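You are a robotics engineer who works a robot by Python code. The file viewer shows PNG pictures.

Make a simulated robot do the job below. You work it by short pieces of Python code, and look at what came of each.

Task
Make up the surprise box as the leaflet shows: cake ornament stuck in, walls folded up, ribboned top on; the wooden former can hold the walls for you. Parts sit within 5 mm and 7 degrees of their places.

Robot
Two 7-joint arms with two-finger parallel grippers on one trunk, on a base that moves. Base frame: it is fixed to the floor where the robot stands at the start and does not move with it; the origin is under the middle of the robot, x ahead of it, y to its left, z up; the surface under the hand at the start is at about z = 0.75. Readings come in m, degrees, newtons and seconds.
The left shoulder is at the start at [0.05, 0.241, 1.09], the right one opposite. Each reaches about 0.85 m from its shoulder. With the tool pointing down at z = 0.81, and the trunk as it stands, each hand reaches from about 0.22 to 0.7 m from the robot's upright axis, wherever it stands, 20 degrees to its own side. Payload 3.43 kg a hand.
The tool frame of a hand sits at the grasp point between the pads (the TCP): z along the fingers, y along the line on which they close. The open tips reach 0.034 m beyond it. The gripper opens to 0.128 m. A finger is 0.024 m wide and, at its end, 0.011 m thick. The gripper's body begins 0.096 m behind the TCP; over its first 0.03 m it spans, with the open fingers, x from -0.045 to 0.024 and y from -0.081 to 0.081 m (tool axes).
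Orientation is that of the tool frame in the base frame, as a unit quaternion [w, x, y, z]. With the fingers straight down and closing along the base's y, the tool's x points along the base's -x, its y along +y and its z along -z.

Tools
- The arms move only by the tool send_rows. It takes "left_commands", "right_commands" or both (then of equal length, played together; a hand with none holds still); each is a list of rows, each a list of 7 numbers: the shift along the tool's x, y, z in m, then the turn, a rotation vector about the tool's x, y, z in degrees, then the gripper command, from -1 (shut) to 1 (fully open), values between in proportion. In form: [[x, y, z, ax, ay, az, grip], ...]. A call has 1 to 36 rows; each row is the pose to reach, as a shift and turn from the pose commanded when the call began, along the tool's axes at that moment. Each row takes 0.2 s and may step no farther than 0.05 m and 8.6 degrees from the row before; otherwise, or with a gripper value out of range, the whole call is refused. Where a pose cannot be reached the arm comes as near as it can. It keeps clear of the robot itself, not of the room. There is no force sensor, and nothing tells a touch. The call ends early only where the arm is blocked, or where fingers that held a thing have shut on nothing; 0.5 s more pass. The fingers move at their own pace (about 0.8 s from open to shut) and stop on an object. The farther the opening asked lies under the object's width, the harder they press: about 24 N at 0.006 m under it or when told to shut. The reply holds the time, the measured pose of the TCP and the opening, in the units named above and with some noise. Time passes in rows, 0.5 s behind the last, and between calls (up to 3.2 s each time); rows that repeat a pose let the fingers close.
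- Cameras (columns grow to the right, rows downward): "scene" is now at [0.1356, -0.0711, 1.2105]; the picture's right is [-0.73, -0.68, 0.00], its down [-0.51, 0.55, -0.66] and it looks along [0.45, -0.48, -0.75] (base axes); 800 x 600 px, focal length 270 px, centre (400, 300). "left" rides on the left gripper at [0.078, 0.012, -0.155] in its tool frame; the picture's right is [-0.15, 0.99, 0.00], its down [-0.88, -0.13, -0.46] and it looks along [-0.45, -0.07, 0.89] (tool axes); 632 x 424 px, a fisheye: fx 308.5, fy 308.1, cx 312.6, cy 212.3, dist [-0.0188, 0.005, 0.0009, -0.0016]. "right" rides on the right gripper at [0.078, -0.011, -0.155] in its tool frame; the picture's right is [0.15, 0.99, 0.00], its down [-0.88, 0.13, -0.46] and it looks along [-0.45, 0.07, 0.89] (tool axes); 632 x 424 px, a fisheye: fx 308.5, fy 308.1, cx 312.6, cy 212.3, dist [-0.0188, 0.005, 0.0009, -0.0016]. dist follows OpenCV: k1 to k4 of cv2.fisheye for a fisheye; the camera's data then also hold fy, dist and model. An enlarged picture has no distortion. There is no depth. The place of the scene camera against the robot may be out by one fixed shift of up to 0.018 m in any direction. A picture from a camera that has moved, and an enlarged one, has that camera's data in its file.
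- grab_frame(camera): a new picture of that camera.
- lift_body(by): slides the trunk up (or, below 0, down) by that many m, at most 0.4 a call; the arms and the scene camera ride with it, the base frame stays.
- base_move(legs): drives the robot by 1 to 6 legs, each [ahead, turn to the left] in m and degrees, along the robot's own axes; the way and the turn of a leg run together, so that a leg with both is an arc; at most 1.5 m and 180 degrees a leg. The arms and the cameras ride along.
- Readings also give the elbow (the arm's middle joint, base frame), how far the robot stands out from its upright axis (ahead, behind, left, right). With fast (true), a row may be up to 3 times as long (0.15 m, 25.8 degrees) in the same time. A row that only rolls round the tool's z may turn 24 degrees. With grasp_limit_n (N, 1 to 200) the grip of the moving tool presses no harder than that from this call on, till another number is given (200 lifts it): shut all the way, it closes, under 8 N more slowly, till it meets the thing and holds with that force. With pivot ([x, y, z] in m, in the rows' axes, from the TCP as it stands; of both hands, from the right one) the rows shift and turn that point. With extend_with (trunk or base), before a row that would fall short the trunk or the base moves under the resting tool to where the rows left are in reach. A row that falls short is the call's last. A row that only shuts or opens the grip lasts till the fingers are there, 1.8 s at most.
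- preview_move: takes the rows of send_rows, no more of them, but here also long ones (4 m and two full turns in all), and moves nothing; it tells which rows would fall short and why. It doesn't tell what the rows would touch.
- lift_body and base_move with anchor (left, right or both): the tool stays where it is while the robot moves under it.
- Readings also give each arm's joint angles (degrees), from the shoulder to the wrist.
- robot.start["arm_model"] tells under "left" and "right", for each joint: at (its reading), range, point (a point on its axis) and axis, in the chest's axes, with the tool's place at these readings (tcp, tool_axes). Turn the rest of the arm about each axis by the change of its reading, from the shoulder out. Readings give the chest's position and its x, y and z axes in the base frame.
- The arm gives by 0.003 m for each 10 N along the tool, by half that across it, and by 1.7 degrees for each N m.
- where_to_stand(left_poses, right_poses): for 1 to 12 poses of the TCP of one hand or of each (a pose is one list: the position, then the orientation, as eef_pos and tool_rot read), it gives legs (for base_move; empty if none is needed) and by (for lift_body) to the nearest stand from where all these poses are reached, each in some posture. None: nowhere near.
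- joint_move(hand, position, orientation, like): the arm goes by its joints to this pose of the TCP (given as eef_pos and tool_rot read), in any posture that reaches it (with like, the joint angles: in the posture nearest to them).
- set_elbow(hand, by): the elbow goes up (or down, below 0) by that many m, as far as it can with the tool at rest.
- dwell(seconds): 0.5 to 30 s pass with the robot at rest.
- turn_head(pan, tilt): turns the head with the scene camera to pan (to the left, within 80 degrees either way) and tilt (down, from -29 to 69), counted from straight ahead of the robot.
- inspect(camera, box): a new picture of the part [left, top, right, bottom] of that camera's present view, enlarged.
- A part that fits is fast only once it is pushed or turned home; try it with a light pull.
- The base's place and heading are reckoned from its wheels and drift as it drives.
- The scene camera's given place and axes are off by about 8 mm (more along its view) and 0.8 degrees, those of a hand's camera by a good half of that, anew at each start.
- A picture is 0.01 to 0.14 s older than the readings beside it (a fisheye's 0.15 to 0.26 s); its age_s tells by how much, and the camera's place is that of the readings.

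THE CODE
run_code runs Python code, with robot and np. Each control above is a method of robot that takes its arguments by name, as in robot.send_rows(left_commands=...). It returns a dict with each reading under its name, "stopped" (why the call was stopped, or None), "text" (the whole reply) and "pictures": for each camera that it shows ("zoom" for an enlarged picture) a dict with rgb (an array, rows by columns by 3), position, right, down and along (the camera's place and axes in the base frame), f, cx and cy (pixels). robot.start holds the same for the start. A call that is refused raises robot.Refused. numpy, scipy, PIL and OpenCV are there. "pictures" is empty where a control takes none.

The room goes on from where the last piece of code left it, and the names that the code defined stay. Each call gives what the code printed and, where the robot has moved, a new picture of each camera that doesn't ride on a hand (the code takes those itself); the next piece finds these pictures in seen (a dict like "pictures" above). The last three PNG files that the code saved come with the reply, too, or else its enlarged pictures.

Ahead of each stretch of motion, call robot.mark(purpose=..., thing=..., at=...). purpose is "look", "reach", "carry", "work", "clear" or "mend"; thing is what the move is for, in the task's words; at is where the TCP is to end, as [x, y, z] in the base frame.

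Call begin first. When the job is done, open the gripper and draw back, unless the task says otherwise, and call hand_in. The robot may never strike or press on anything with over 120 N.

Request:
begin()

```text
The code runs in /workdir/runs/start0.
t: 0.0
left_eef_pos: [0.4408, -0.0009, 1.0399]
left_tool_rot: [0.001, 0.0, 1.0, 0.0]
left_width: 0.1281
left_joint angles: [100.7, 6.9, -69.4, 79.2, 97.0, -113.2, 75.7]
left_elbow: [0.3533, 0.2597, 1.1512]
right_eef_pos: [0.2845, -0.3357, 1.0268]
right_tool_rot: [0.0, 0.001, 1.0, 0.0]
right_width: 0.128
right_joint angles: [-2.7, 107.1, 33.1, 127.2, -57.5, 101.9, -133.7]
right_elbow: [0.0711, -0.5341, 1.1892]
trunk travel left (down, up): [-0.261, 0.14]
robot x, y, heading: [-0.004, 0.0007, 0.0]
stands out: [0.485, 0.28, 0.327, 0.605]
chest position: [-0.0005, -0.0002, 1.0892]
chest axes: [[1.0, 0.0, 0.0], [0.0, 1.0, 0.0], [0.0, 0.0, 1.0]]
head pan, tilt: [-47.3, 48.9]
at 0 s; pictures: scene
```

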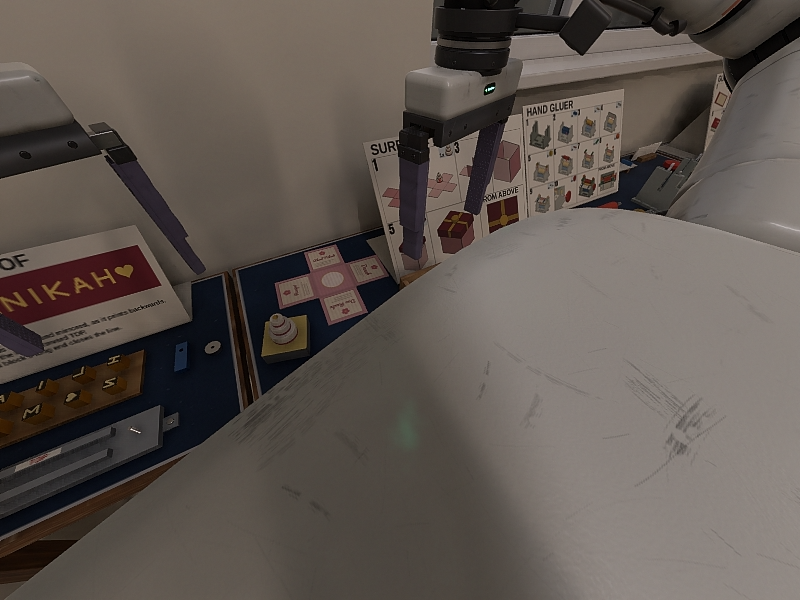

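```python
from PIL import Image
print(robot.start.keys())
for k,v in robot.start.items():
    if k not in ('pictures','text'): print(k, v)
def save(p,name):
    Image.fromarray(p['rgb']).save(name)
r=robot.grab_frame(camera='right'); print(r['text']); print(r['pictures'].keys())
pr=list(r['pictures'].values())[0]; print({k:v for k,v in pr.items() if k!='rgb'})
save(pr,'r0.png')
r=robot.grab_frame(camera='left'); pl=list(r['pictures'].values())[0]; save(pl,'l0.png')
r=robot.inspect(camera='scene',box=[340,100,560,300]); pz=list(r['pictures'].values())[0]; save(pz,'z0.png'); print({k:v for k,v in pz.items() if k!='rgb'}, pz['rgb'].shape)
```

```text
dict_keys(['stopped', 'text', 't', 'left_eef_pos', 'left_tool_rot', 'left_width', 'left_joint angles', 'left_elbow', 'right_eef_pos', 'right_tool_rot', 'right_width', 'right_joint angles', 'right_elbow', 'trunk travel left (down, up)', 'robot x, y, heading', 'stands out', 'chest position', 'chest axes', 'head pan, tilt', 'pictures', 'arm_model'])
stopped None
t 0.0
left_eef_pos [0.4408, -0.0009, 1.0399]
left_tool_rot [0.001, 0.0, 1.0, 0.0]
left_width 0.1281
left_joint angles [100.7, 6.9, -69.4, 79.2, 97.0, -113.2, 75.7]
left_elbow [0.3533, 0.2597, 1.1512]
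right_eef_pos [0.2845, -0.3357, 1.0268]
right_tool_rot [0.0, 0.001, 1.0, 0.0]
right_width 0.128
right_joint angles [-2.7, 107.1, 33.1, 127.2, -57.5, 101.9, -133.7]
right_elbow [0.0711, -0.5341, 1.1892]
trunk travel left (down, up) [-0.261, 0.14]
robot x, y, heading [-0.004, 0.0007, 0.0]
stands out [0.485, 0.28, 0.327, 0.605]
chest position [-0.0005, -0.0002, 1.0892]
chest axes [[1.0, 0.0, 0.0], [0.0, 1.0, 0.0], [0.0, 0.0, 1.0]]
head pan, tilt [-47.3, 48.9]
arm_model {'left': {'at': [100.72, 6.9, -69.41, 79.19, 97.04, -113.25, 75.68], 'range': [[-66.0, 170.0], [-23.0, 147.0], [-147.0, 147.0], [2.0, 144.0], [-164.0, 164.0], [-115.0, 115.0], [-172.0, 172.0]], 'point': [[0.05, 0.1768, 0.0], [0.05, 0.2412, 0.0], [0.1407, 0.2523, 0.0172], [0.3533, 0.2598, 0.0646], [0.3941, 0.1802, 0.1047], [0.4404, -0.0014, 0.1852], [0.4404, -0.0014, 0.1302]], 'axis': [[0.0, -1.0, 0.0], [-0.186, 0.0, 0.9826], [-0.9754, -0.1202, -0.1846], [0.2156, -0.3492, -0.9119], [-0.2272, 0.8903, -0.3947], [-0.9689, -0.2473, 0.0], [0.0, -0.0001, 1.0]], 'slides': [False, False, False, False, False, False, False], 'tcp': [0.4404, -0.0014, -0.0508], 'tool_axes': [[-1.0, 0.0, 0.0], [0.0, 1.0, 0.0001], [0.0, 0.0001, -1.0]]}, 'right': {'at': [-2.65, 107.11, 33.09, 127.24, -57.5, 101.91, -133.74], 'range': [[-66.0, 170.0], [-23.0, 147.0], [-147.0, 147.0], [2.0, 144.0], [-164.0, 164.0], [-115.0, 115.0], [-172.0, 172.0]], 'point': [[0.05, -0.1767, 0.0], [0.05, -0.2411, 0.0], [0.0513, -0.33, 0.0273], [0.0714, -0.5342, 0.1008], [0.1471, -0.4797, 0.1311], [0.2853, -0.3356, 0.1731], [0.2853, -0.3356, 0.1181]], 'axis': [[0.0, -1.0, 0.0], [-0.9989, 0.0, 0.0463], [0.0136, -0.9557, 0.2939], [-0.5083, 0.2465, 0.8252], [0.6773, 0.7063, 0.2062], [-0.7217, 0.6922, -0.0002], [0.0001, -0.0002, -1.0]], 'slides': [False, False, False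, False, False, False, False], 'tcp': [0.2853, -0.3357, -0.0629], 'tool_axes': [[-1.0, 0.0011, -0.0001], [0.0011, 1.0, -0.0002], [0.0001, -0.0002, -1.0]]}}
taken
dict_keys(['right'])
{'position': array([ 0.2083, -0.3478,  1.1819]), 'right': array([-1.445e-01,  9.895e-01, -7.000e-04]), 'down': array([0.8808, 0.129 , 0.4555]), 'along': array([ 0.4507,  0.0652, -0.8902]), 'f': 308.5, 'cx': 312.6, 'cy': 212.3, 'fy': 308.1, 'dist': array([-0.0188,  0.005 ,  0.0009, -0.0016]), 'model': 'fisheye', 'age_s': 0.206}
{'position': array([ 0.1356, -0.0711,  1.2105]), 'right': array([-0.7346, -0.6785,  0.    ]), 'down': array([-0.5111,  0.5533, -0.6578]), 'along': array([ 0.4464, -0.4832, -0.7532]), 'f': 810.6, 'cx': 250.0, 'cy': 600.0, 'age_s': 0.069} (600, 800, 3)
at 0 s; pictures: r0.png, l0.png, z0.png
```

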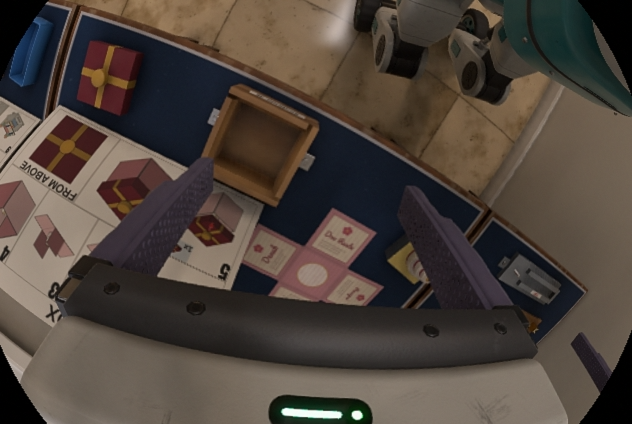

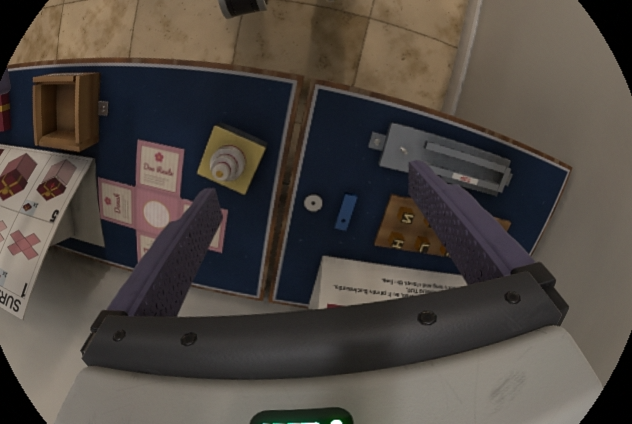

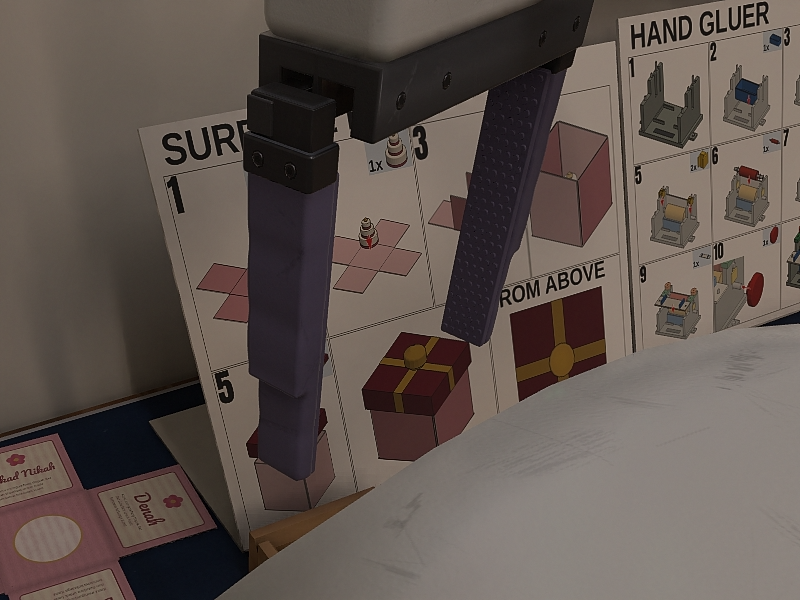

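```python
def zoom(cam,box,name,rot=False):
    r=robot.inspect(camera=cam,box=box); p=list(r['pictures'].values())[0]
    im=Image.fromarray(p['rgb'])
    if rot: im=im.rotate(180)
    im.save(name); return p
z1=zoom('right',[0,90,270,330],'a.png',True)
z2=zoom('right',[190,70,340,220],'b.png',True)
z3=zoom('left',[0,120,130,330],'c.png',True)
print({k:v for k,v in z2.items() if k!='rgb'}, z2['rgb'].shape)
```

```text
{'position': array([ 0.2083, -0.3478,  1.1819]), 'right': array([-1.445e-01,  9.895e-01, -7.000e-04]), 'down': array([0.8808, 0.129 , 0.4555]), 'along': array([ 0.4507,  0.0652, -0.8902]), 'f': 1129.0, 'cx': 520.4, 'cy': 602.1, 'age_s': 0.206} (632, 632, 3)
at 0 s; pictures: a.png, b.png, c.png
```

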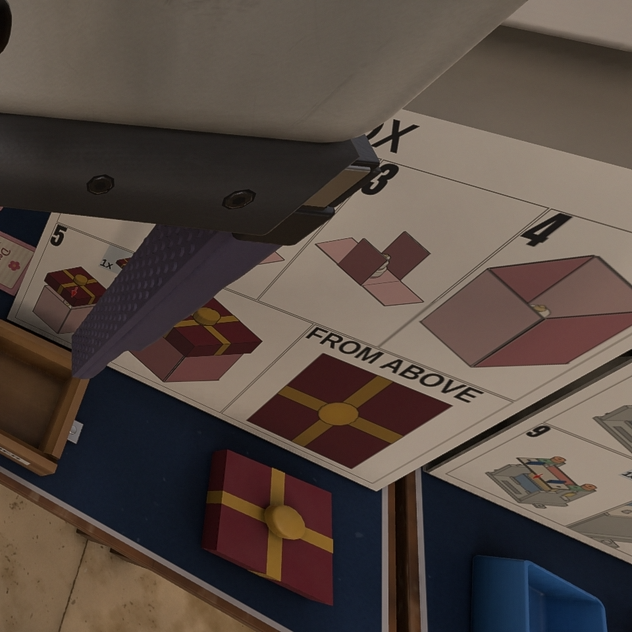

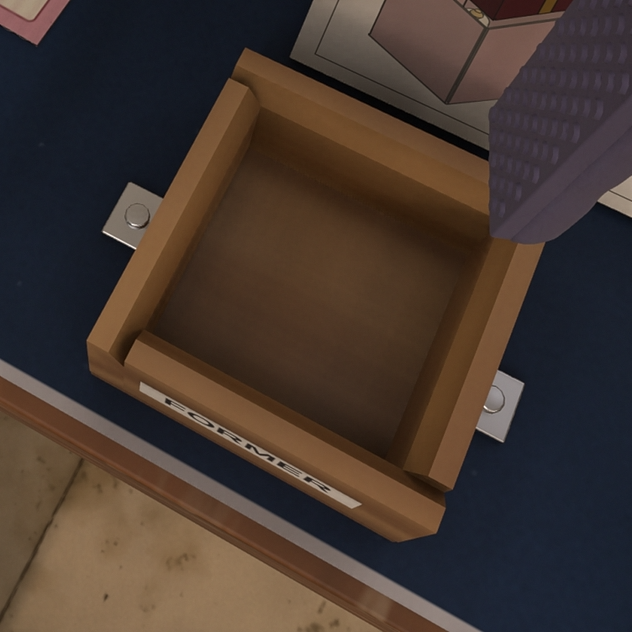

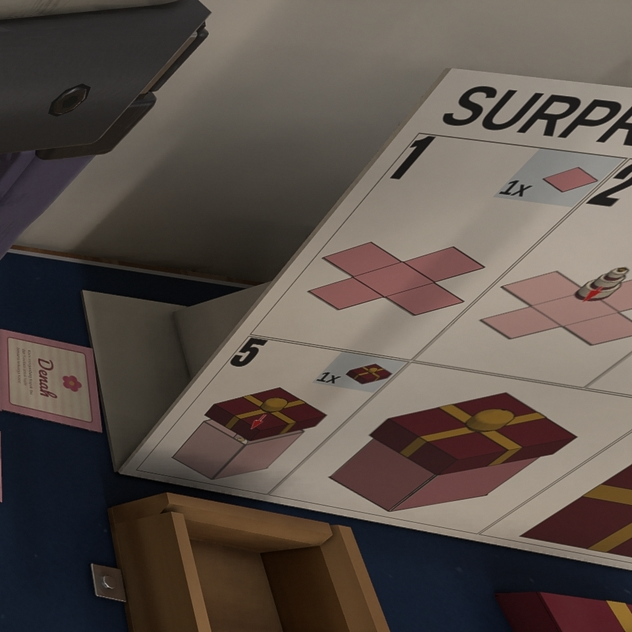

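```python
z4=zoom('scene',[250,230,410,370],'a.png')
z5=zoom('left',[90,110,280,280],'b.png')
z6=zoom('scene',[250,300,330,370],'c.png')
for z in (z4,z5,z6): print({k:v for k,v in z.items() if k!='rgb'}, z['rgb'].shape)
```

```text
{'position': array([ 0.1356, -0.0711,  1.2105]), 'right': array([-0.7346, -0.6785,  0.    ]), 'down': array([-0.5111,  0.5533, -0.6578]), 'along': array([ 0.4464, -0.4832, -0.7532]), 'f': 1158.0, 'cx': 700.0, 'cy': 300.0, 'age_s': 0.069} (600, 800, 3)
{'position': array([0.3629, 0.0091, 1.1931]), 'right': array([ 1.460e-01,  9.893e-01, -7.000e-04]), 'down': array([ 0.8799, -0.1295,  0.457 ]), 'along': array([ 0.4521, -0.0673, -0.8894]), 'f': 758.5, 'cx': 712.5, 'cy': 374.6, 'age_s': 0.193} (632, 632, 3)
{'position': array([ 0.1356, -0.0711,  1.2105]), 'right': array([-0.7346, -0.6785,  0.    ]), 'down': array([-0.5111,  0.5533, -0.6578]), 'along': array([ 0.4464, -0.4832, -0.7532]), 'f': 2315.9, 'cx': 1342.9, 'cy': 0.0, 'age_s': 0.069} (600, 800, 3)
at 0 s; pictures: a.png, b.png, c.png
```

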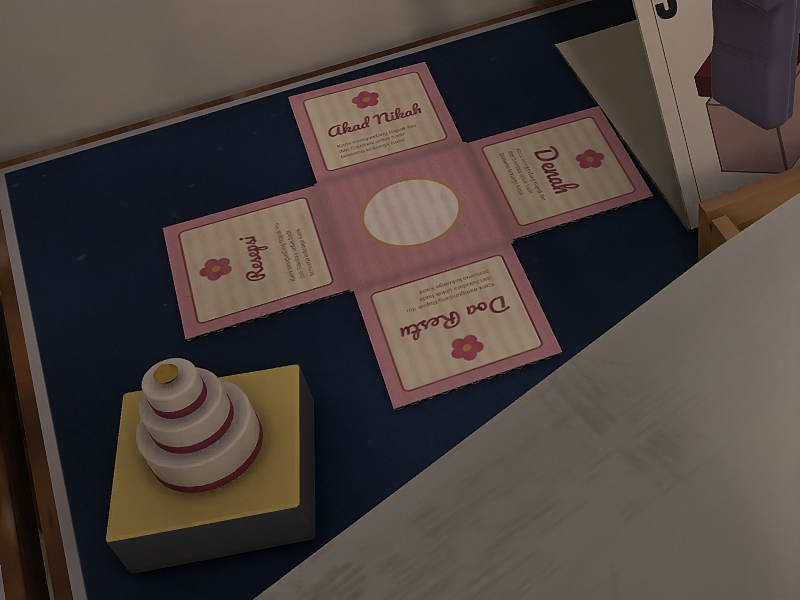

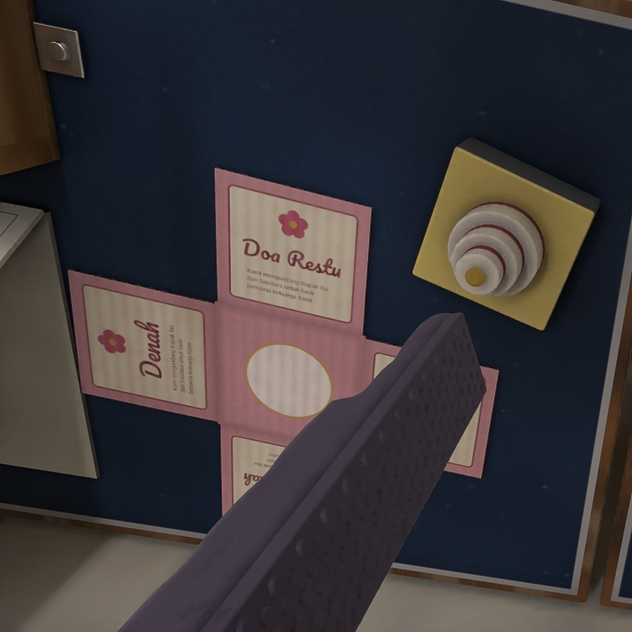

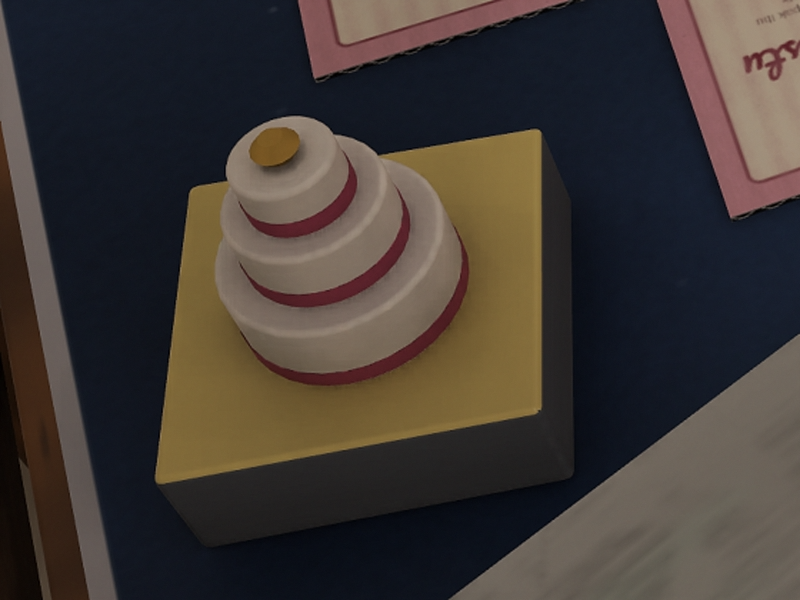

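```python
import cv2
from scipy.spatial.transform import Rotation as Rot
from scipy.optimize import least_squares
np.set_printoptions(precision=4,suppress=True)
def camR(p): return np.array([p['right'],p['down'],p['along']],float)
def project(p,X):
    X=np.asarray(X,float); sh=X.shape[:-1]
    c=(X.reshape(-1,3)-np.array(p['position']))@camR(p).T
    fy=p.get('fy',p['f'])
    if p.get('model')=='fisheye':
        r=np.hypot(c[:,0],c[:,1])+1e-12; th=np.arctan2(r,c[:,2]); k=p['dist']
        td=th*(1+k[0]*th**2+k[1]*th**4+k[2]*th**6+k[3]*th**8)
        u=p['f']*td*c[:,0]/r+p['cx']; v=fy*td*c[:,1]/r+p['cy']
    else:
        u=p['f']*c[:,0]/c[:,2]+p['cx']; v=fy*c[:,1]/c[:,2]+p['cy']
    return np.stack([u,v],-1).reshape(sh+(2,))
def ray(p,uv):
    fy=p.get('fy',p['f'])
    x=(uv[0]-p['cx'])/p['f']; y=(uv[1]-p['cy'])/fy
    if p.get('model')=='fisheye':
        td=np.hypot(x,y); th=td; k=p['dist']
        for i in range(20): th=td/(1+k[0]*th**2+k[1]*th**4+k[2]*th**6+k[3]*th**8)
        c=np.array([np.sin(th)*x/td,np.sin(th)*y/td,np.cos(th)])
    else: c=np.array([x,y,1.])
    d=c@camR(p); return d/np.linalg.norm(d)
def onz(p,uv,z):
    d=ray(p,uv); o=np.array(p['position']); return o+d*(z-o[2])/d[2]
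def tri(obs):
    A=np.zeros((3,3)); b=np.zeros(3)
    for p,uv in obs:
        d=ray(p,uv); M=np.eye(3)-np.outer(d,d); A+=M; b+=M@np.array(p['position'])
    X=np.linalg.solve(A,b)
    e=[np.linalg.norm(np.cross(X-np.array(p['position']),ray(p,uv))) for p,uv in obs]
    return X,np.array(e)
def ortho(p,xr,yr,z,res=0.001):
    xs=np.arange(xr[1],xr[0],-res); ys=np.arange(yr[1],yr[0],-res)
    X,Y=np.meshgrid(xs,ys,indexing='ij'); P=np.stack([X,Y,np.full_like(X,z)],-1)
    uv=project(p,P).astype(np.float32)
    return cv2.remap(p['rgb'],uv[...,0],uv[...,1],cv2.INTER_CUBIC)
z7=zoom('right',[230,190,400,320],'c.png')
pairs={'DoaL':((395,408),(372,207)),'DoaR':((562,353),(215,168)),'DenahN':((653,195),(68,269)),'DenahF':((598,106),(81,392)),'circle':((411,212),(289,381)),'ResN':((186,338),(499,370)),'ResF':((163,228),(481,478)),'caketop':((166,374),(475,277)),'blk1':((299,365),(413,272)),'blk2':((300,506),(457,147)),'blk3':((106,542),(596,210)),'blk4':((123,394),(544,331))}
for k,(a,b) in pairs.items(): print(k,*tri([(z4,a),(z5,b)]))
ps=robot.start['pictures']['scene']
o=[ortho(p,(0.0,0.7),(-0.8,0.1),0.75,0.001) for p in (pr,pl)]
Image.fromarray(o[0]).save('a.png'); Image.fromarray(o[1]).save('b.png'); save(z7,'c.png')
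```

```text
DoaL [ 0.4454 -0.1991  0.7793] [0.006 0.006]
DoaR [ 0.4118 -0.2724  0.7822] [0.0046 0.0046]
DenahN [ 0.4522 -0.376   0.7863] [0.0038 0.0038]
DenahF [ 0.5267 -0.4083  0.7865] [0.0026 0.0026]
circle [ 0.5412 -0.2848  0.7804] [0.0038 0.0038]
ResN [ 0.5552 -0.1578  0.7761] [0.0055 0.0055]
ResF [ 0.6325 -0.1911  0.7748] [0.0043 0.0043]
caketop [ 0.4708 -0.1265  0.8521] [0.0058 0.0058]
blk1 [ 0.4782 -0.1776  0.8031] [0.0057 0.0057]
blk2 [ 0.418  -0.1354  0.8021] [0.0066 0.0066]
blk3 [ 0.4595 -0.0733  0.8035] [0.0072 0.0072]
blk4 [ 0.5238 -0.1167  0.8003] [0.0058 0.0058]
at 0 s; pictures: a.png, b.png, c.png
```

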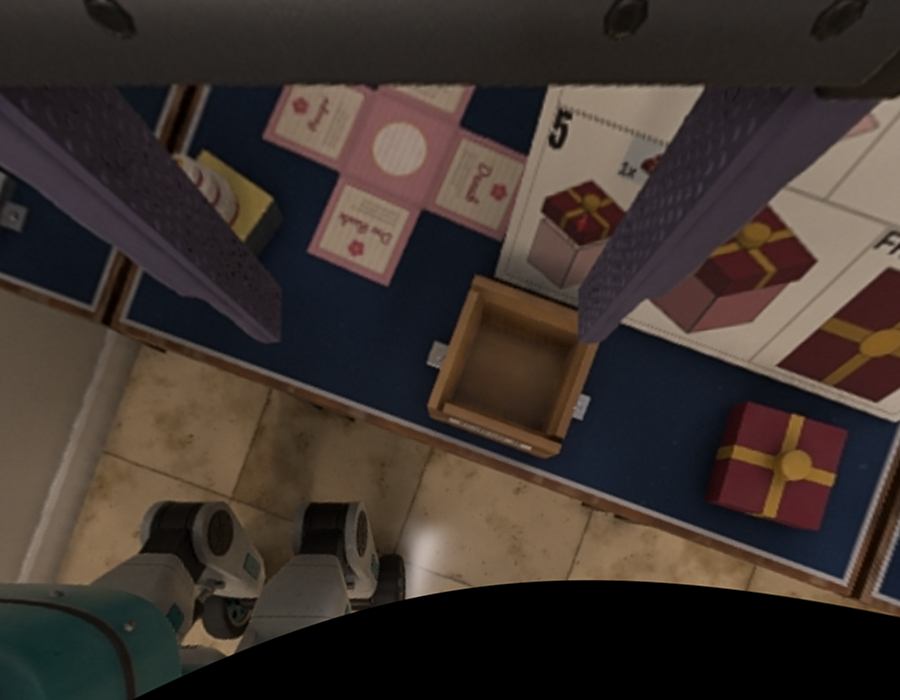

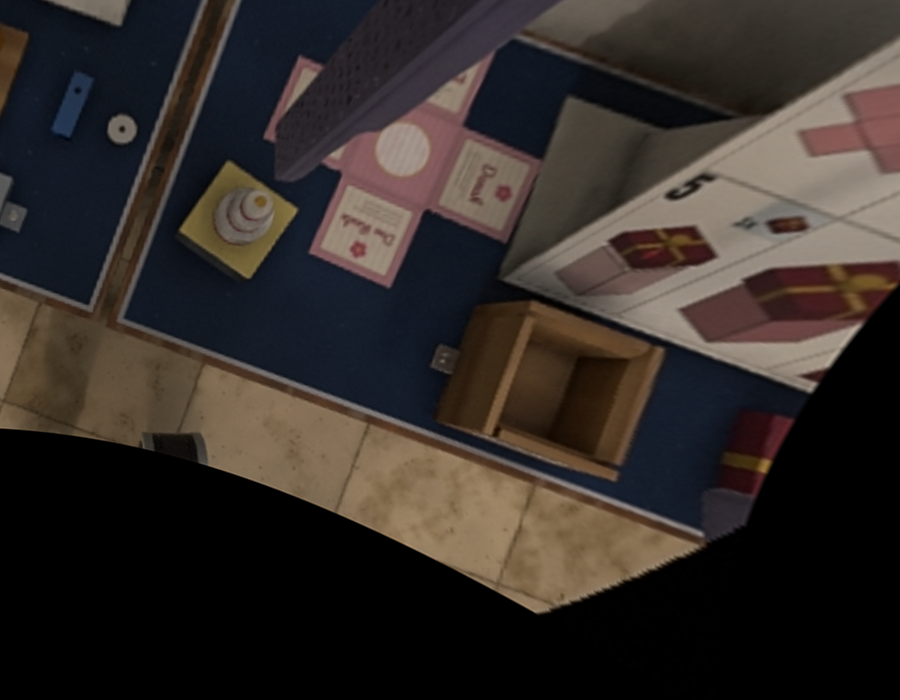

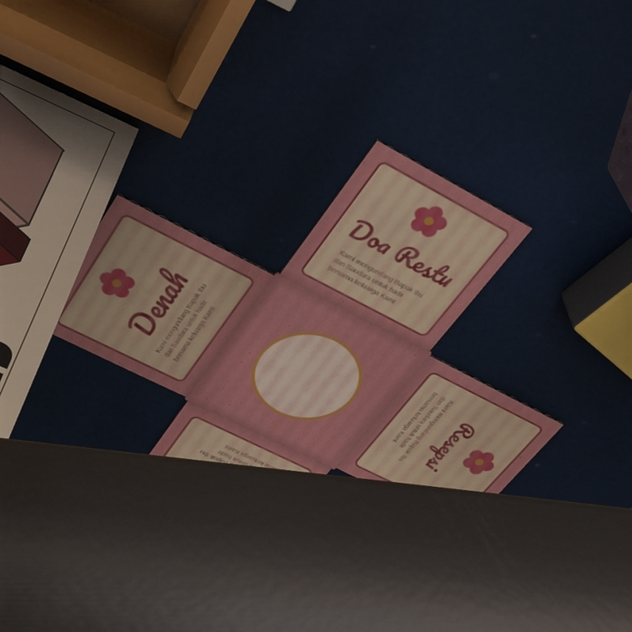

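```python
z8=zoom('left',[20,60,125,165],'a.png')
z9=zoom('right',[65,30,155,125],'b.png')
z10=zoom('left',[190,115,275,200],'c.png')
```

```text
at 0 s; pictures: a.png, b.png, c.png
```

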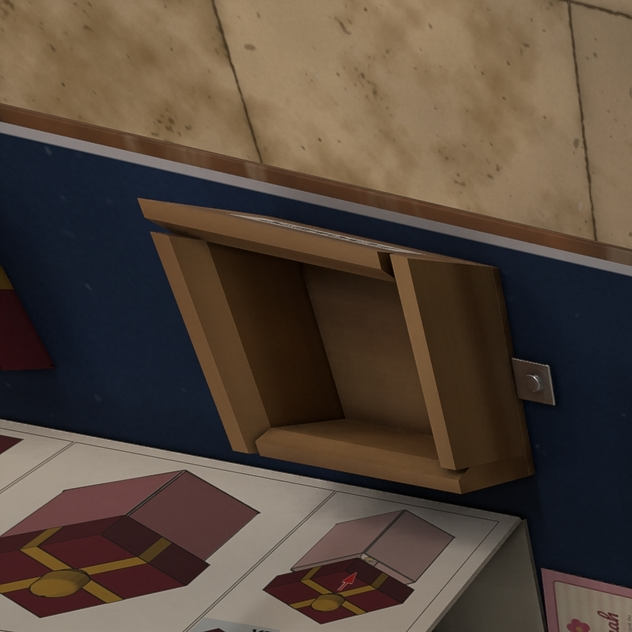

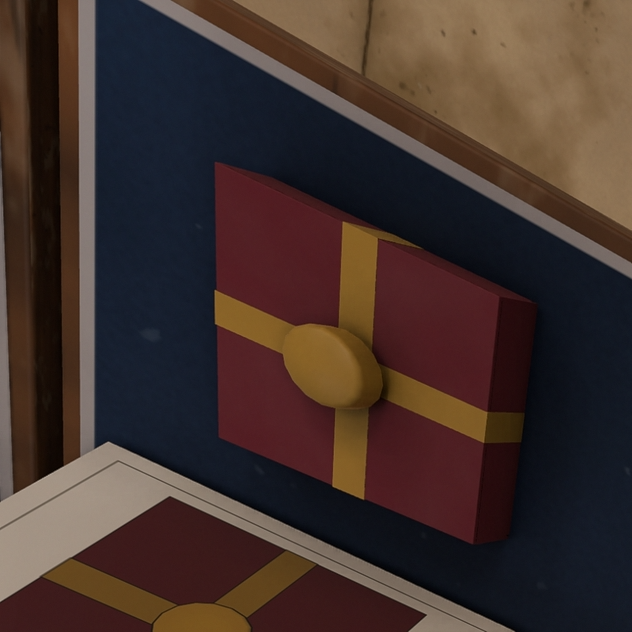

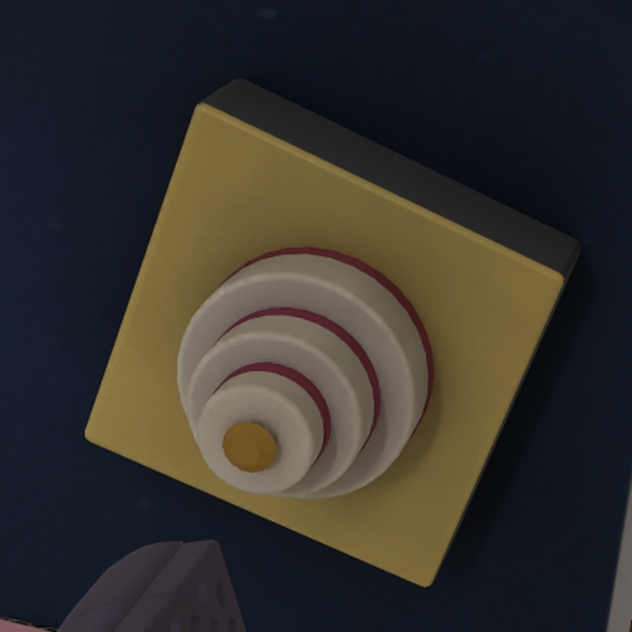

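```python
f=lambda uv:(631-uv[0],631-uv[1])
P={'Lw far out':((229,79),(456,470)),'Lw far in':((248,86),(441,466)),'Lw near out':((88,341),(407,256)),'Lw near in':((108,350),(391,253)),
'Rw near out':((451,490),(150,232)),'Rw near in':((430,482),(167,236)),'Fw out L':((247,47),(462,493)),'Nw out R':((443,532),(137,198)),'screw':((136,215),(531,383)),'leaf':((291,59),(521,519))}
a=np.radians(-20); U=np.array([np.cos(a),np.sin(a),0]); V=np.array([-np.sin(a),np.cos(a),0])
for k,(p,q) in P.items():
    X,e=tri([(z2,f(p)),(z8,q)]); print(k,X,e,'uv',round(X@U,4),round(X@V,4))
P={'DoaL':((531,228),(372,207)),'DoaR':((378,141),(215,168)),'DenahN':((119,196),(68,269)),'circle':((307,376),(289,381)),'ResN':((562,425),(499,370))}
for k,(p,q) in P.items():
    X,e=tri([(z7,p),(z5,q)]); print(k,X,e,'uv',round(X@U,4),round(X@V,4))
# leaflet top-left corner: left cam z3 (rotated) and scene pz
X,e=tri([(z3,f((449,68))),(pz,(138,128))]); print('leaf top',X,e,X@U,X@V)
X,e=tri([(z3,f((119,473))),(pz,(247,551))]); print('leaf bot',X,e,X@U,X@V)
for uv in [(215,162),(499,295),(474,544),(219,436)]: 
    print([onz(z9,uv,z) for z in (0.775,0.78)])
for uv in [(536,303),(508,538)]: print(onz(z9,uv,0.752))
```

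```text
Lw far out [ 0.3826 -0.3659  0.8104] [0.0001 0.0001] uv 0.4847 -0.213
Lw far in [ 0.3797 -0.3727  0.8115] [0.0005 0.0005] uv 0.4843 -0.2203
Lw near out [ 0.282  -0.3292  0.8097] [0.0012 0.0012] uv 0.3776 -0.2129
Lw near in [ 0.2799 -0.336   0.8103] [0.0014 0.0014] uv 0.3779 -0.2201
Rw near out [ 0.2541 -0.4455  0.8133] [0.0004 0.0004] uv 0.3911 -0.3318
Rw near in [ 0.256  -0.4397  0.812 ] [0.0001 0.0001] uv 0.391 -0.3257
Fw out L [ 0.3959 -0.371   0.8102] [0.0004 0.0004] uv 0.4989 -0.2132
Nw out R [ 0.2411 -0.4432  0.8116] [0.0014 0.0014] uv 0.3782 -0.334
screw [ 0.3433 -0.3383  0.7598] [0. 0.] uv 0.4383 -0.2005
leaf [ 0.4217 -0.3936  0.7562] [0.0009 0.0009] uv 0.5309 -0.2257
DoaL [ 0.4488 -0.2063  0.7517] [0.0002 0.0002] uv 0.4923 -0.0404
DoaR [ 0.4134 -0.2858  0.7541] [0.0001 0.0001] uv 0.4862 -0.1272
DenahN [ 0.457  -0.3985  0.7568] [0.0001 0.0001] uv 0.5657 -0.2181
circle [ 0.5497 -0.2983  0.754 ] [0.0007 0.0007] uv 0.6186 -0.0923
ResN [ 0.5637 -0.1617  0.7513] [0.0002 0.0002] uv 0.585 0.0409
leaf top [ 0.5536 -0.4229  1.0275] [0. 0.] 0.6648394698688519 -0.20805774630010612
leaf bot [ 0.4184 -0.3723  0.7861] [0.0039 0.0039] 0.5204838223988946 -0.20680085607610596
[array([ 0.173 , -0.6959,  0.775 ]), array([ 0.1734, -0.6916,  0.78  ])]
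[array([ 0.2   , -0.6018,  0.775 ]), array([ 0.2001, -0.5987,  0.78  ])]
[array([ 0.2942, -0.6289,  0.775 ]), array([ 0.2931, -0.6255,  0.78  ])]
[array([ 0.2663, -0.7233,  0.775 ]), array([ 0.2656, -0.7186,  0.78  ])]
[ 0.2002 -0.6019  0.752 ]
[ 0.2942 -0.6292  0.752 ]
at 0 s; pictures: none, as the robot has not moved
```

```python
S0=robot.start
ft1=zoom('right',[150,135,240,225],'b.png')
ft2=zoom('right',[375,165,465,255],'c.png')
robot.mark(purpose='look',thing='surprise box parts and former',at=S0['right_eef_pos'])
r=robot.turn_head(pan=-22,tilt=56); print(r['text']); last=r
```

```text
t: 1.3
left_eef_pos: [0.4408, -0.0009, 1.0399]
left_tool_rot: [0.001, 0.0, 1.0, 0.0]
left_width: 0.1281
left_joint angles: [100.7, 6.9, -69.4, 79.2, 97.0, -113.3, 75.7]
left_elbow: [0.3533, 0.2597, 1.1512]
right_eef_pos: [0.2845, -0.3357, 1.0268]
right_tool_rot: [0.0, 0.001, 1.0, 0.0]
right_width: 0.128
right_joint angles: [-2.7, 107.1, 33.1, 127.2, -57.5, 101.9, -133.7]
right_elbow: [0.0711, -0.5341, 1.1892]
trunk travel left (down, up): [-0.261, 0.14]
robot x, y, heading: [-0.004, 0.0007, 0.0]
stands out: [0.485, 0.28, 0.327, 0.605]
chest position: [-0.0005, -0.0002, 1.0892]
chest axes: [[1.0, 0.0, 0.0], [0.0, 1.0, 0.0], [0.0, 0.0, 1.0]]
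head pan, tilt: [-21.9, 56.1]
at 1 s; pictures: scene, b.png, c.png
```

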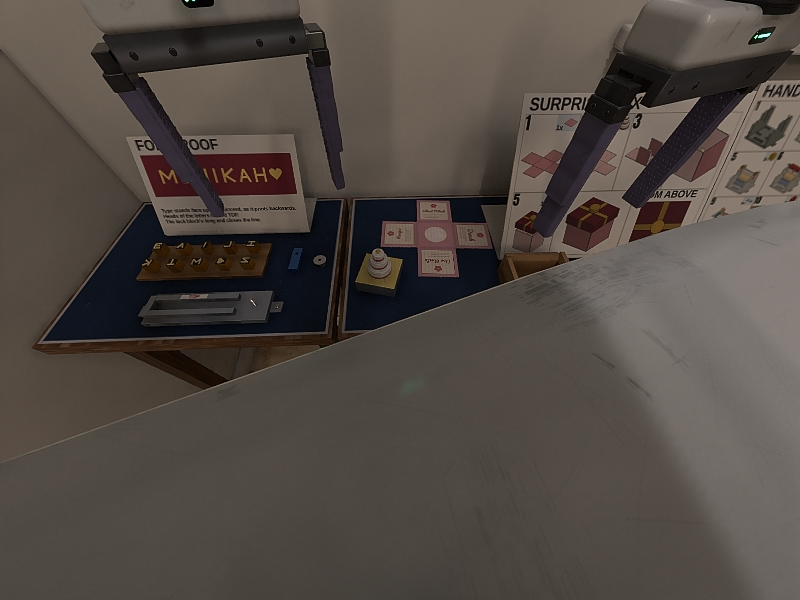

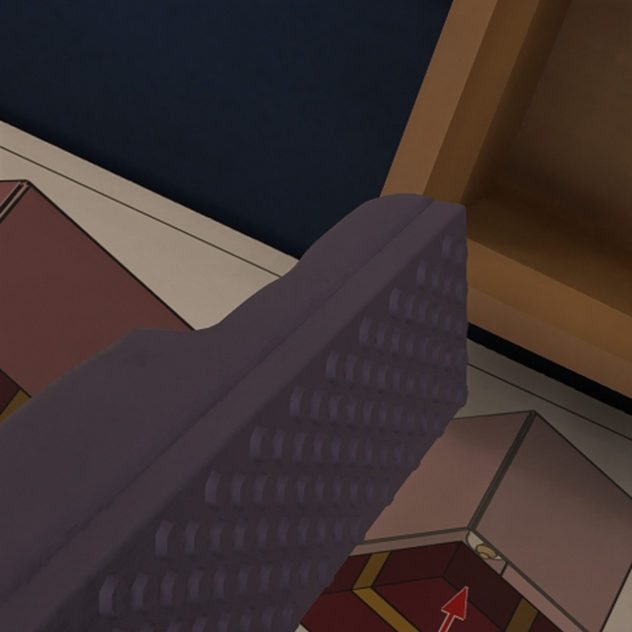

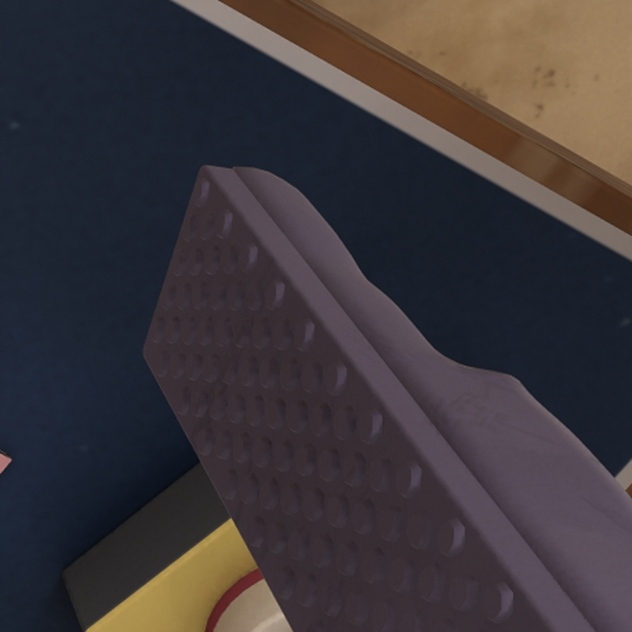

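```python
s1=seen['scene']; print({k:v for k,v in s1.items() if k!='rgb'})
sz1=zoom('scene',[490,75,750,290],'a.png')
sz2=zoom('scene',[230,10,400,200],'b.png')
sz3=zoom('scene',[335,190,575,320],'c.png')
def Rq(q): return Rot.from_quat([q[1],q[2],q[3],q[0]]).as_matrix()
def tool(r,h='right'): return np.array(r[h+'_eef_pos']),Rq(r[h+'_tool_rot'])
p0,R0=tool(S0)
for ft,sy in ((ft1,-1),(ft2,1)):
    for sx in (1,-1):
        print(sy,sx,project(ft,p0+R0@np.array([sx*0.012,sy*0.064,0.034])))
print(R0.T@(pr['position']-p0), camR(pr)@R0)
```

```text
{'position': array([ 0.1506, -0.0324,  1.1989]), 'right': array([-0.3732, -0.9277,  0.    ]), 'down': array([-0.7698,  0.3097, -0.5582]), 'along': array([ 0.5178, -0.2083, -0.8297]), 'f': 270.2, 'cx': 400.0, 'cy': 300.0, 'age_s': 0.092}
-1 1 [506.4607 196.9887]
-1 -1 [505.2388 395.3946]
1 1 [225.6814 151.6969]
1 -1 [164.4076 344.4419]
[ 0.0762 -0.0123 -0.1551] [[ 0.1465  0.9892  0.0007]
 [-0.8805  0.1308 -0.4555]
 [-0.4506  0.0661  0.8902]]
at 1 s; pictures: a.png, b.png, c.png
```

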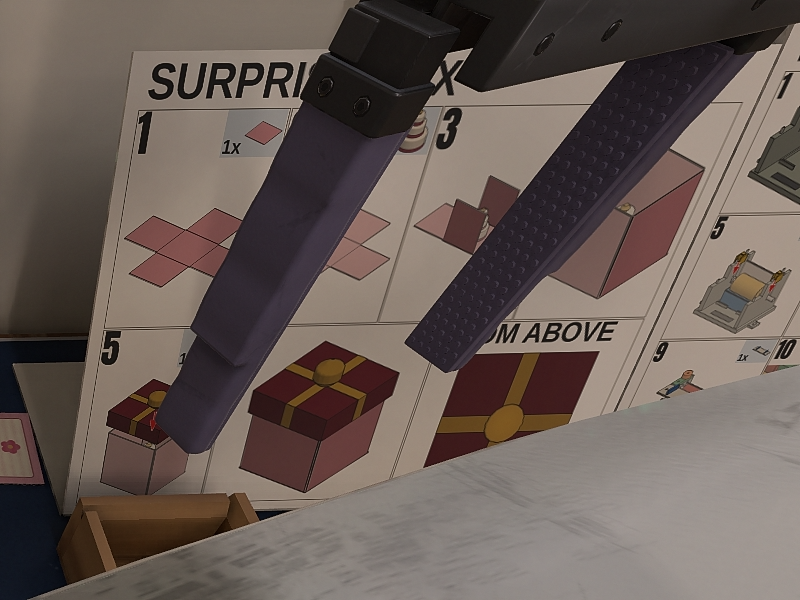

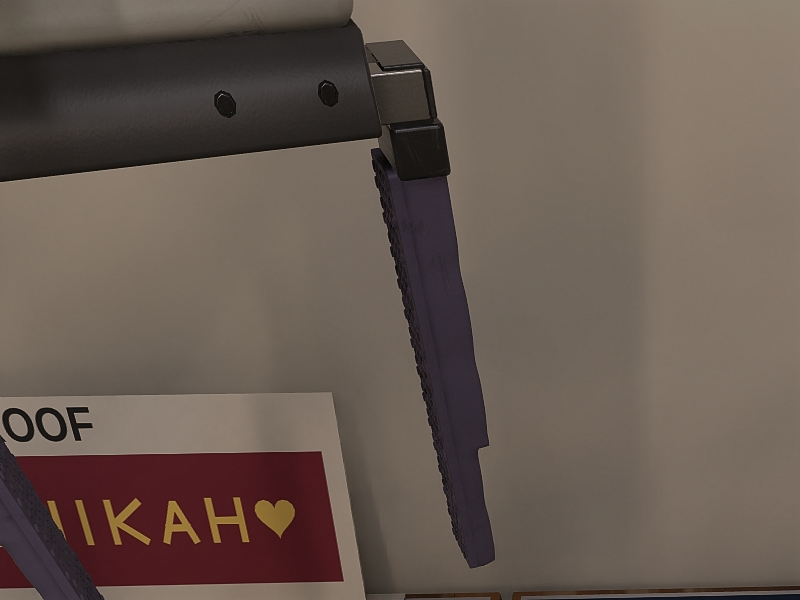

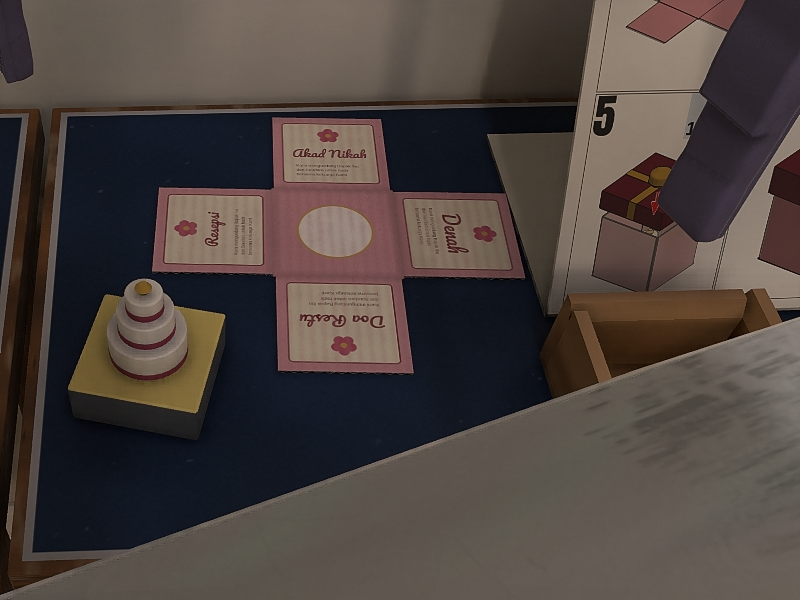

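```python
for p in (pr,z1,z2,z7,z9,ft1,ft2): p['cam']='right'; p['st']='r0'
for p in (pl,z3,z5,z8,z10): p['cam']='left'; p['st']='l0'
for p in (ps,pz,z4,z6): p['cam']='scene'; p['st']='s0'
for p in (s1,sz1,sz2,sz3): p['cam']='scene'; p['st']='s1'
lt1=zoom('left',[160,170,250,260],'a.png'); lt2=zoom('left',[385,140,475,230],'b.png')
for p in (lt1,lt2): p['cam']='left'; p['st']='l0'
sz4=zoom('scene',[350,240,410,300],'c.png'); sz4['cam']='scene'; sz4['st']='s1'
```

```text
at 1 s; pictures: a.png, b.png, c.png
```

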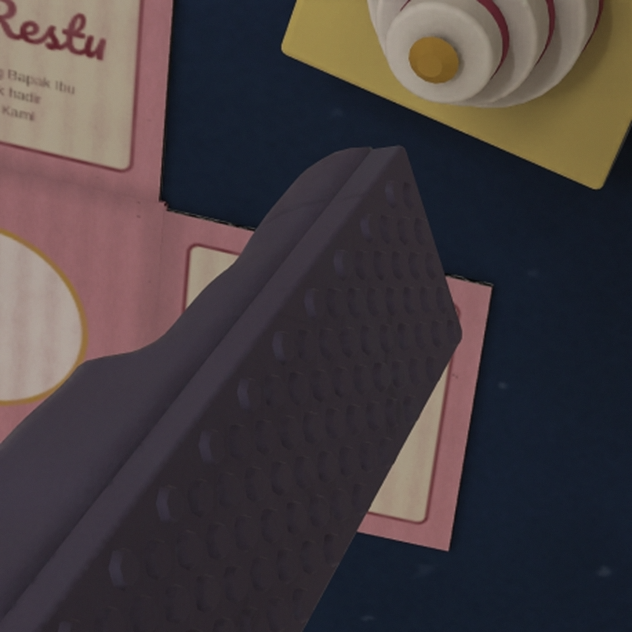

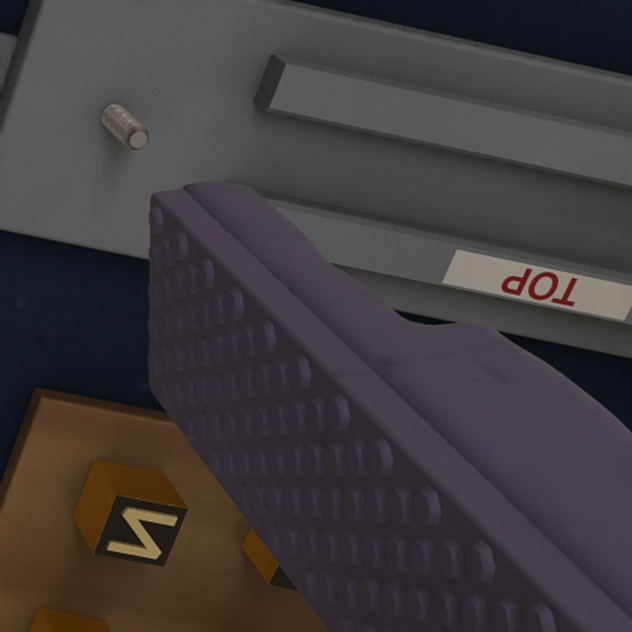

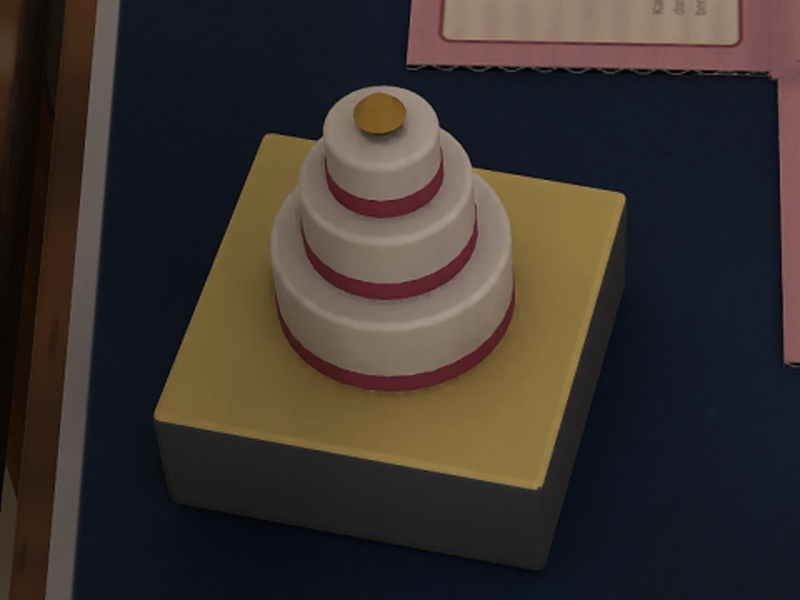

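```python
TOOL={'r0':tool(S0,'right'),'l0':tool(S0,'left')}
OBS={
'DoaL':[(z4,(395,408)),(z5,(372,207)),(z7,(531,228)),(sz3,(278,371))],
'DoaR':[(z4,(562,353)),(z5,(215,168)),(z7,(378,142)),(sz3,(414,373))],
'DenN':[(z4,(653,195)),(z5,(68,269)),(z7,(119,196)),(sz3,(525,277))],
'DenF':[(z4,(598,106)),(z5,(81,392)),(sz3,(508,194))],
'circle':[(z4,(411,211.5)),(z5,(289,381)),(z7,(307,376)),(sz3,(335,231))],
'ResN':[(z4,(186,338)),(lt1,(492,286)),(z7,(562,425)),(sz3,(152,271)),(sz4,(407,64))],
'ResF':[(z4,(163,228)),(lt1,(448,551)),(sz3,(159,187))],
'AkL':[(z4,(288,95)),(sz3,(272,117))],
'AkR':[(z4,(426,62)),(sz3,(381,119))],
'caketop':[(z6,(274,147)),(z10,(249,447)),(sz4,(380,113))],
'blk1':[(z6,(541,128)),(z10,(84,438)),(sz4,(627,193))],
'blk2':[(z6,(541,411)),(z10,(198,103)),(sz4,(541,489))],
'blk3':[(z6,(155,484)),(z10,(565,276)),(sz4,(153,420))],
'blk4':[(z6,(190,187)),(z10,(430,588)),(sz4,(265,133))],
'Lw far out':[(z2,f((229,79))),(z8,(456,470)),(sz3,(573,311))],
'Lw far in':[(z2,f((248,86))),(z8,(441,466)),(sz3,(587,311))],
'Lw near out':[(z2,f((88,341))),(z8,(407,256))],
'Rw near out':[(z2,f((451,490))),(z8,(150,232))],
'Fw out L':[(z2,f((247,47))),(z8,(462,493)),(sz3,(567,292)),(z7,(181,138))],
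'Nw out R':[(z2,f((443,532))),(z8,(137,198))],
'Rw far out':[(z8,(232,451)),(sz3,(764,289))],
'screw':[(z2,f((136,215))),(z8,(531,383))],
'leafbot':[(z2,f((291,59))),(z8,(521,519)),(pz,(247,551)),(sz3,(549,315))],
'leaftop':[(z3,f((449,68))),(pz,(138,128)),(sz1,(134,51))],
}
# finger tips: (picture, tool stamp, sx, sy, uv)
FT=[(ft1,'r0',1,-1,(466,206)),(ft1,'r0',-1,-1,(466,404)),(ft2,'r0',1,1,(205,165)),(ft2,'r0',-1,1,(143,353)),
(lt1,'l0',1,-1,(403,146)),(lt1,'l0',-1,-1,(461,338)),(lt2,'l0',1,1,(151,193)),(lt2,'l0',-1,1,(149,388)),
(sz1,'r0',1,-1,(446,372)),(sz1,'r0',-1,-1,(405,343)),(pz,'r0',1,-1,(479,346)),(pz,'r0',-1,-1,(441,331))]
CAL={}
def corr(p,cal=None):
    cal=CAL if cal is None else cal
    q=dict(p); R=camR(p); u_,_,vt=np.linalg.svd(R); R=u_@vt
    c=cal.get(p['cam'],np.zeros(6))+cal.get(p['st'],np.zeros(6))
    pos=np.array(p['position'])+c[:3]@R
    if p['cam']=='scene': pos=pos+cal.get('shift',np.zeros(3))
    R2=Rot.from_rotvec(c[3:]).as_matrix()@R
    q['position']=pos; q['right'],q['down'],q['along']=R2
    return q
FLAT=['DoaL','DoaR','DenN','DenF','circle','ResN','ResF','AkL','AkR']
def BA(verbose=True):
    global CAL,PT,FG
    names=list(OBS); sts=sorted({p['st'] for o in OBS.values() for p,_ in o}|{t[0]['st'] for t in FT})
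    cams=['right','left','scene']
    X0=np.array([tri(OBS[n])[0] for n in names])
    def un(x):
        cal={}; i=0
        for c in cams+sts: cal[c]=x[i:i+6]; i+=6
        cal['shift']=x[i:i+3]; i+=3
        fg=x[i:i+3]; i+=3
        return cal,fg,x[i:].reshape(-1,3)
    def res(x,rep=False):
        cal,fg,X=un(x); r=[]; cache={}
        def C(p):
            if id(p) not in cache: cache[id(p)]=corr(p,cal)
            return cache[id(p)]
        for n,Xi in zip(names,X):
            for p,uv in OBS[n]:
                e=project(C(p),Xi)-(np.array(uv)+0.0); r+=list(e/max(1.0,p['f']/1200))
                if rep and np.linalg.norm(e)>2.5: print('  res',n,p['st'],e)
        for p,st,sx,sy,uv in FT:
            t,R=TOOL[st]; e=project(C(p),t+R@np.array([sx*(0.012+fg[0]),sy*(0.0645+fg[1]),0.034+fg[2]]))-uv; r+=list(e/2.0)
            if rep: print('  ft',p['st'],st,e)
        for c in cams:
            s=(0.003,0.005) if c!='scene' else (0.006,0.009)
            r+=list(cal[c][:3]/s[0])+list(cal[c][3:]/s[1])
        for s in sts: r+=list(cal[s][:3]/0.0004)+list(cal[s][3:]/0.001)
        r+=list(cal['shift']/0.01)+list(fg/0.0006)
        zz=np.array([X[names.index(n),2] for n in FLAT]); r+=list((zz-zz.mean())/0.0003)
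        return np.array(r)
    x0=np.r_[np.zeros(6*(3+len(sts))+6),X0.ravel()]
    s=least_squares(res,x0,x_scale=0.001,loss='soft_l1',f_scale=2)
    CAL,FG,X=un(s.x); PT=dict(zip(names,X))
    cov=np.linalg.inv(s.jac.T@s.jac); sd=np.sqrt(np.diag(cov))[-3*len(names):].reshape(-1,3)
    if verbose:
        res(s.x,True); print('cost',s.cost,len(s.fun)-len(x0))
        for k,v in CAL.items(): print(k,v)
        print('fg',FG)
        for n,Xi,d in zip(names,X,sd): print(n,Xi,'uv',round(Xi@U,4),round(Xi@V,4),'sd',d)
BA()
```

```text
ft r0 r0 [0.047  0.5694]
  ft r0 r0 [ 0.8114 -2.1282]
  ft r0 r0 [-1.5257 -0.0142]
  ft r0 r0 [0.7997 1.1775]
  ft l0 l0 [-1.0863  0.7896]
  ft l0 l0 [ 1.0221 -0.3511]
  ft l0 l0 [-0.1836 -1.0442]
  ft l0 l0 [0.4066 0.455 ]
  ft s1 r0 [1.0356 0.8833]
  ft s1 r0 [-0.6529 -1.0692]
  ft s0 r0 [0.9774 0.6938]
  ft s0 r0 [-0.8873 -1.6576]
cost 36.46842493990269 107
right [ 0.0031 -0.0015  0.0001  0.002  -0.0013  0.0007]
left [-0.0009 -0.0012  0.0006 -0.0005 -0.0124  0.0003]
scene [-0.0004  0.0117 -0.0111  0.0062 -0.0054 -0.0036]
l0 [-0.     -0.      0.     -0.     -0.0003  0.    ]
r0 [ 0.     -0.      0.      0.0001 -0.0001  0.    ]
s0 [-0.      0.0001  0.0001  0.0005  0.0001  0.0003]
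s1 [ 0.     -0.0001 -0.0001 -0.0004 -0.0002 -0.0003]
shift [-0.0098  0.0014  0.0054]
fg [-0.0002  0.0005 -0.0001]
DoaL [ 0.4494 -0.2017  0.7491] uv 0.4912 -0.0358 sd [0.001  0.0007 0.0017]
DoaR [ 0.4146 -0.2816  0.7492] uv 0.4859 -0.1228 sd [0.0009 0.0008 0.0017]
DenN [ 0.4599 -0.3958  0.7492] uv 0.5676 -0.2147 sd [0.0011 0.0011 0.0017]
DenF [ 0.5398 -0.4313  0.7491] uv 0.6547 -0.2206 sd [0.0014 0.0015 0.0017]
circle [ 0.552  -0.2936  0.7491] uv 0.6191 -0.0871 sd [0.0014 0.0009 0.0017]
ResN [ 0.5642 -0.1565  0.7491] uv 0.5837 0.046 sd [0.0014 0.0007 0.0017]
ResF [ 0.6451 -0.1913  0.7491] uv 0.6716 0.0408 sd [0.0017 0.0009 0.0017]
AkL [ 0.6908 -0.3059  0.7491] uv 0.7537 -0.0512 sd [0.002  0.0013 0.0017]
AkR [ 0.6539 -0.3859  0.7491] uv 0.7465 -0.1389 sd [0.0019 0.0015 0.0017]
caketop [ 0.4737 -0.1231  0.8328] uv 0.4873 0.0463 sd [0.0008 0.0005 0.0016]
blk1 [ 0.4842 -0.1786  0.7767] uv 0.5161 -0.0022 sd [0.0011 0.0007 0.0018]
blk2 [ 0.419  -0.1333  0.7767] uv 0.4393 0.0181 sd [0.0009 0.0006 0.0017]
blk3 [ 0.464  -0.0676  0.7772] uv 0.4591 0.0951 sd [0.001  0.0005 0.0019]
blk4 [ 0.5295 -0.1129  0.7771] uv 0.5362 0.075 sd [0.0013 0.0006 0.0019]
Lw far out [ 0.3843 -0.3625  0.8047] uv 0.4852 -0.2092 sd [0.0008 0.0008 0.0014]
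Lw far in [ 0.3816 -0.3696  0.8055] uv 0.4849 -0.2168 sd [0.0008 0.0008 0.0014]
Lw near out [ 0.2828 -0.326   0.8047] uv 0.3773 -0.2096 sd [0.0007 0.0006 0.0014]
Rw near out [ 0.2548 -0.4445  0.8046] uv 0.3914 -0.3306 sd [0.0007 0.0011 0.0018]
Fw out L [ 0.3978 -0.3671  0.8051] uv 0.4994 -0.2089 sd [0.0008 0.0008 0.0014]
Nw out R [ 0.2421 -0.4423  0.8035] uv 0.3787 -0.3328 sd [0.0007 0.0011 0.0019]
Rw far out [ 0.3563 -0.481   0.8054] uv 0.4993 -0.3301 sd [0.0009 0.0022 0.0022]
screw [ 0.3444 -0.3347  0.7537] uv 0.4381 -0.1967 sd [0.0009 0.0008 0.0017]
leafbot [ 0.4234 -0.3906  0.7496] uv 0.5314 -0.2222 sd [0.0011 0.0011 0.0019]
leaftop [ 0.5646 -0.4408  1.0138] uv 0.6813 -0.2211 sd [0.0014 0.0017 0.0014]
at 1 s; pictures: none, as the robot has not moved
```

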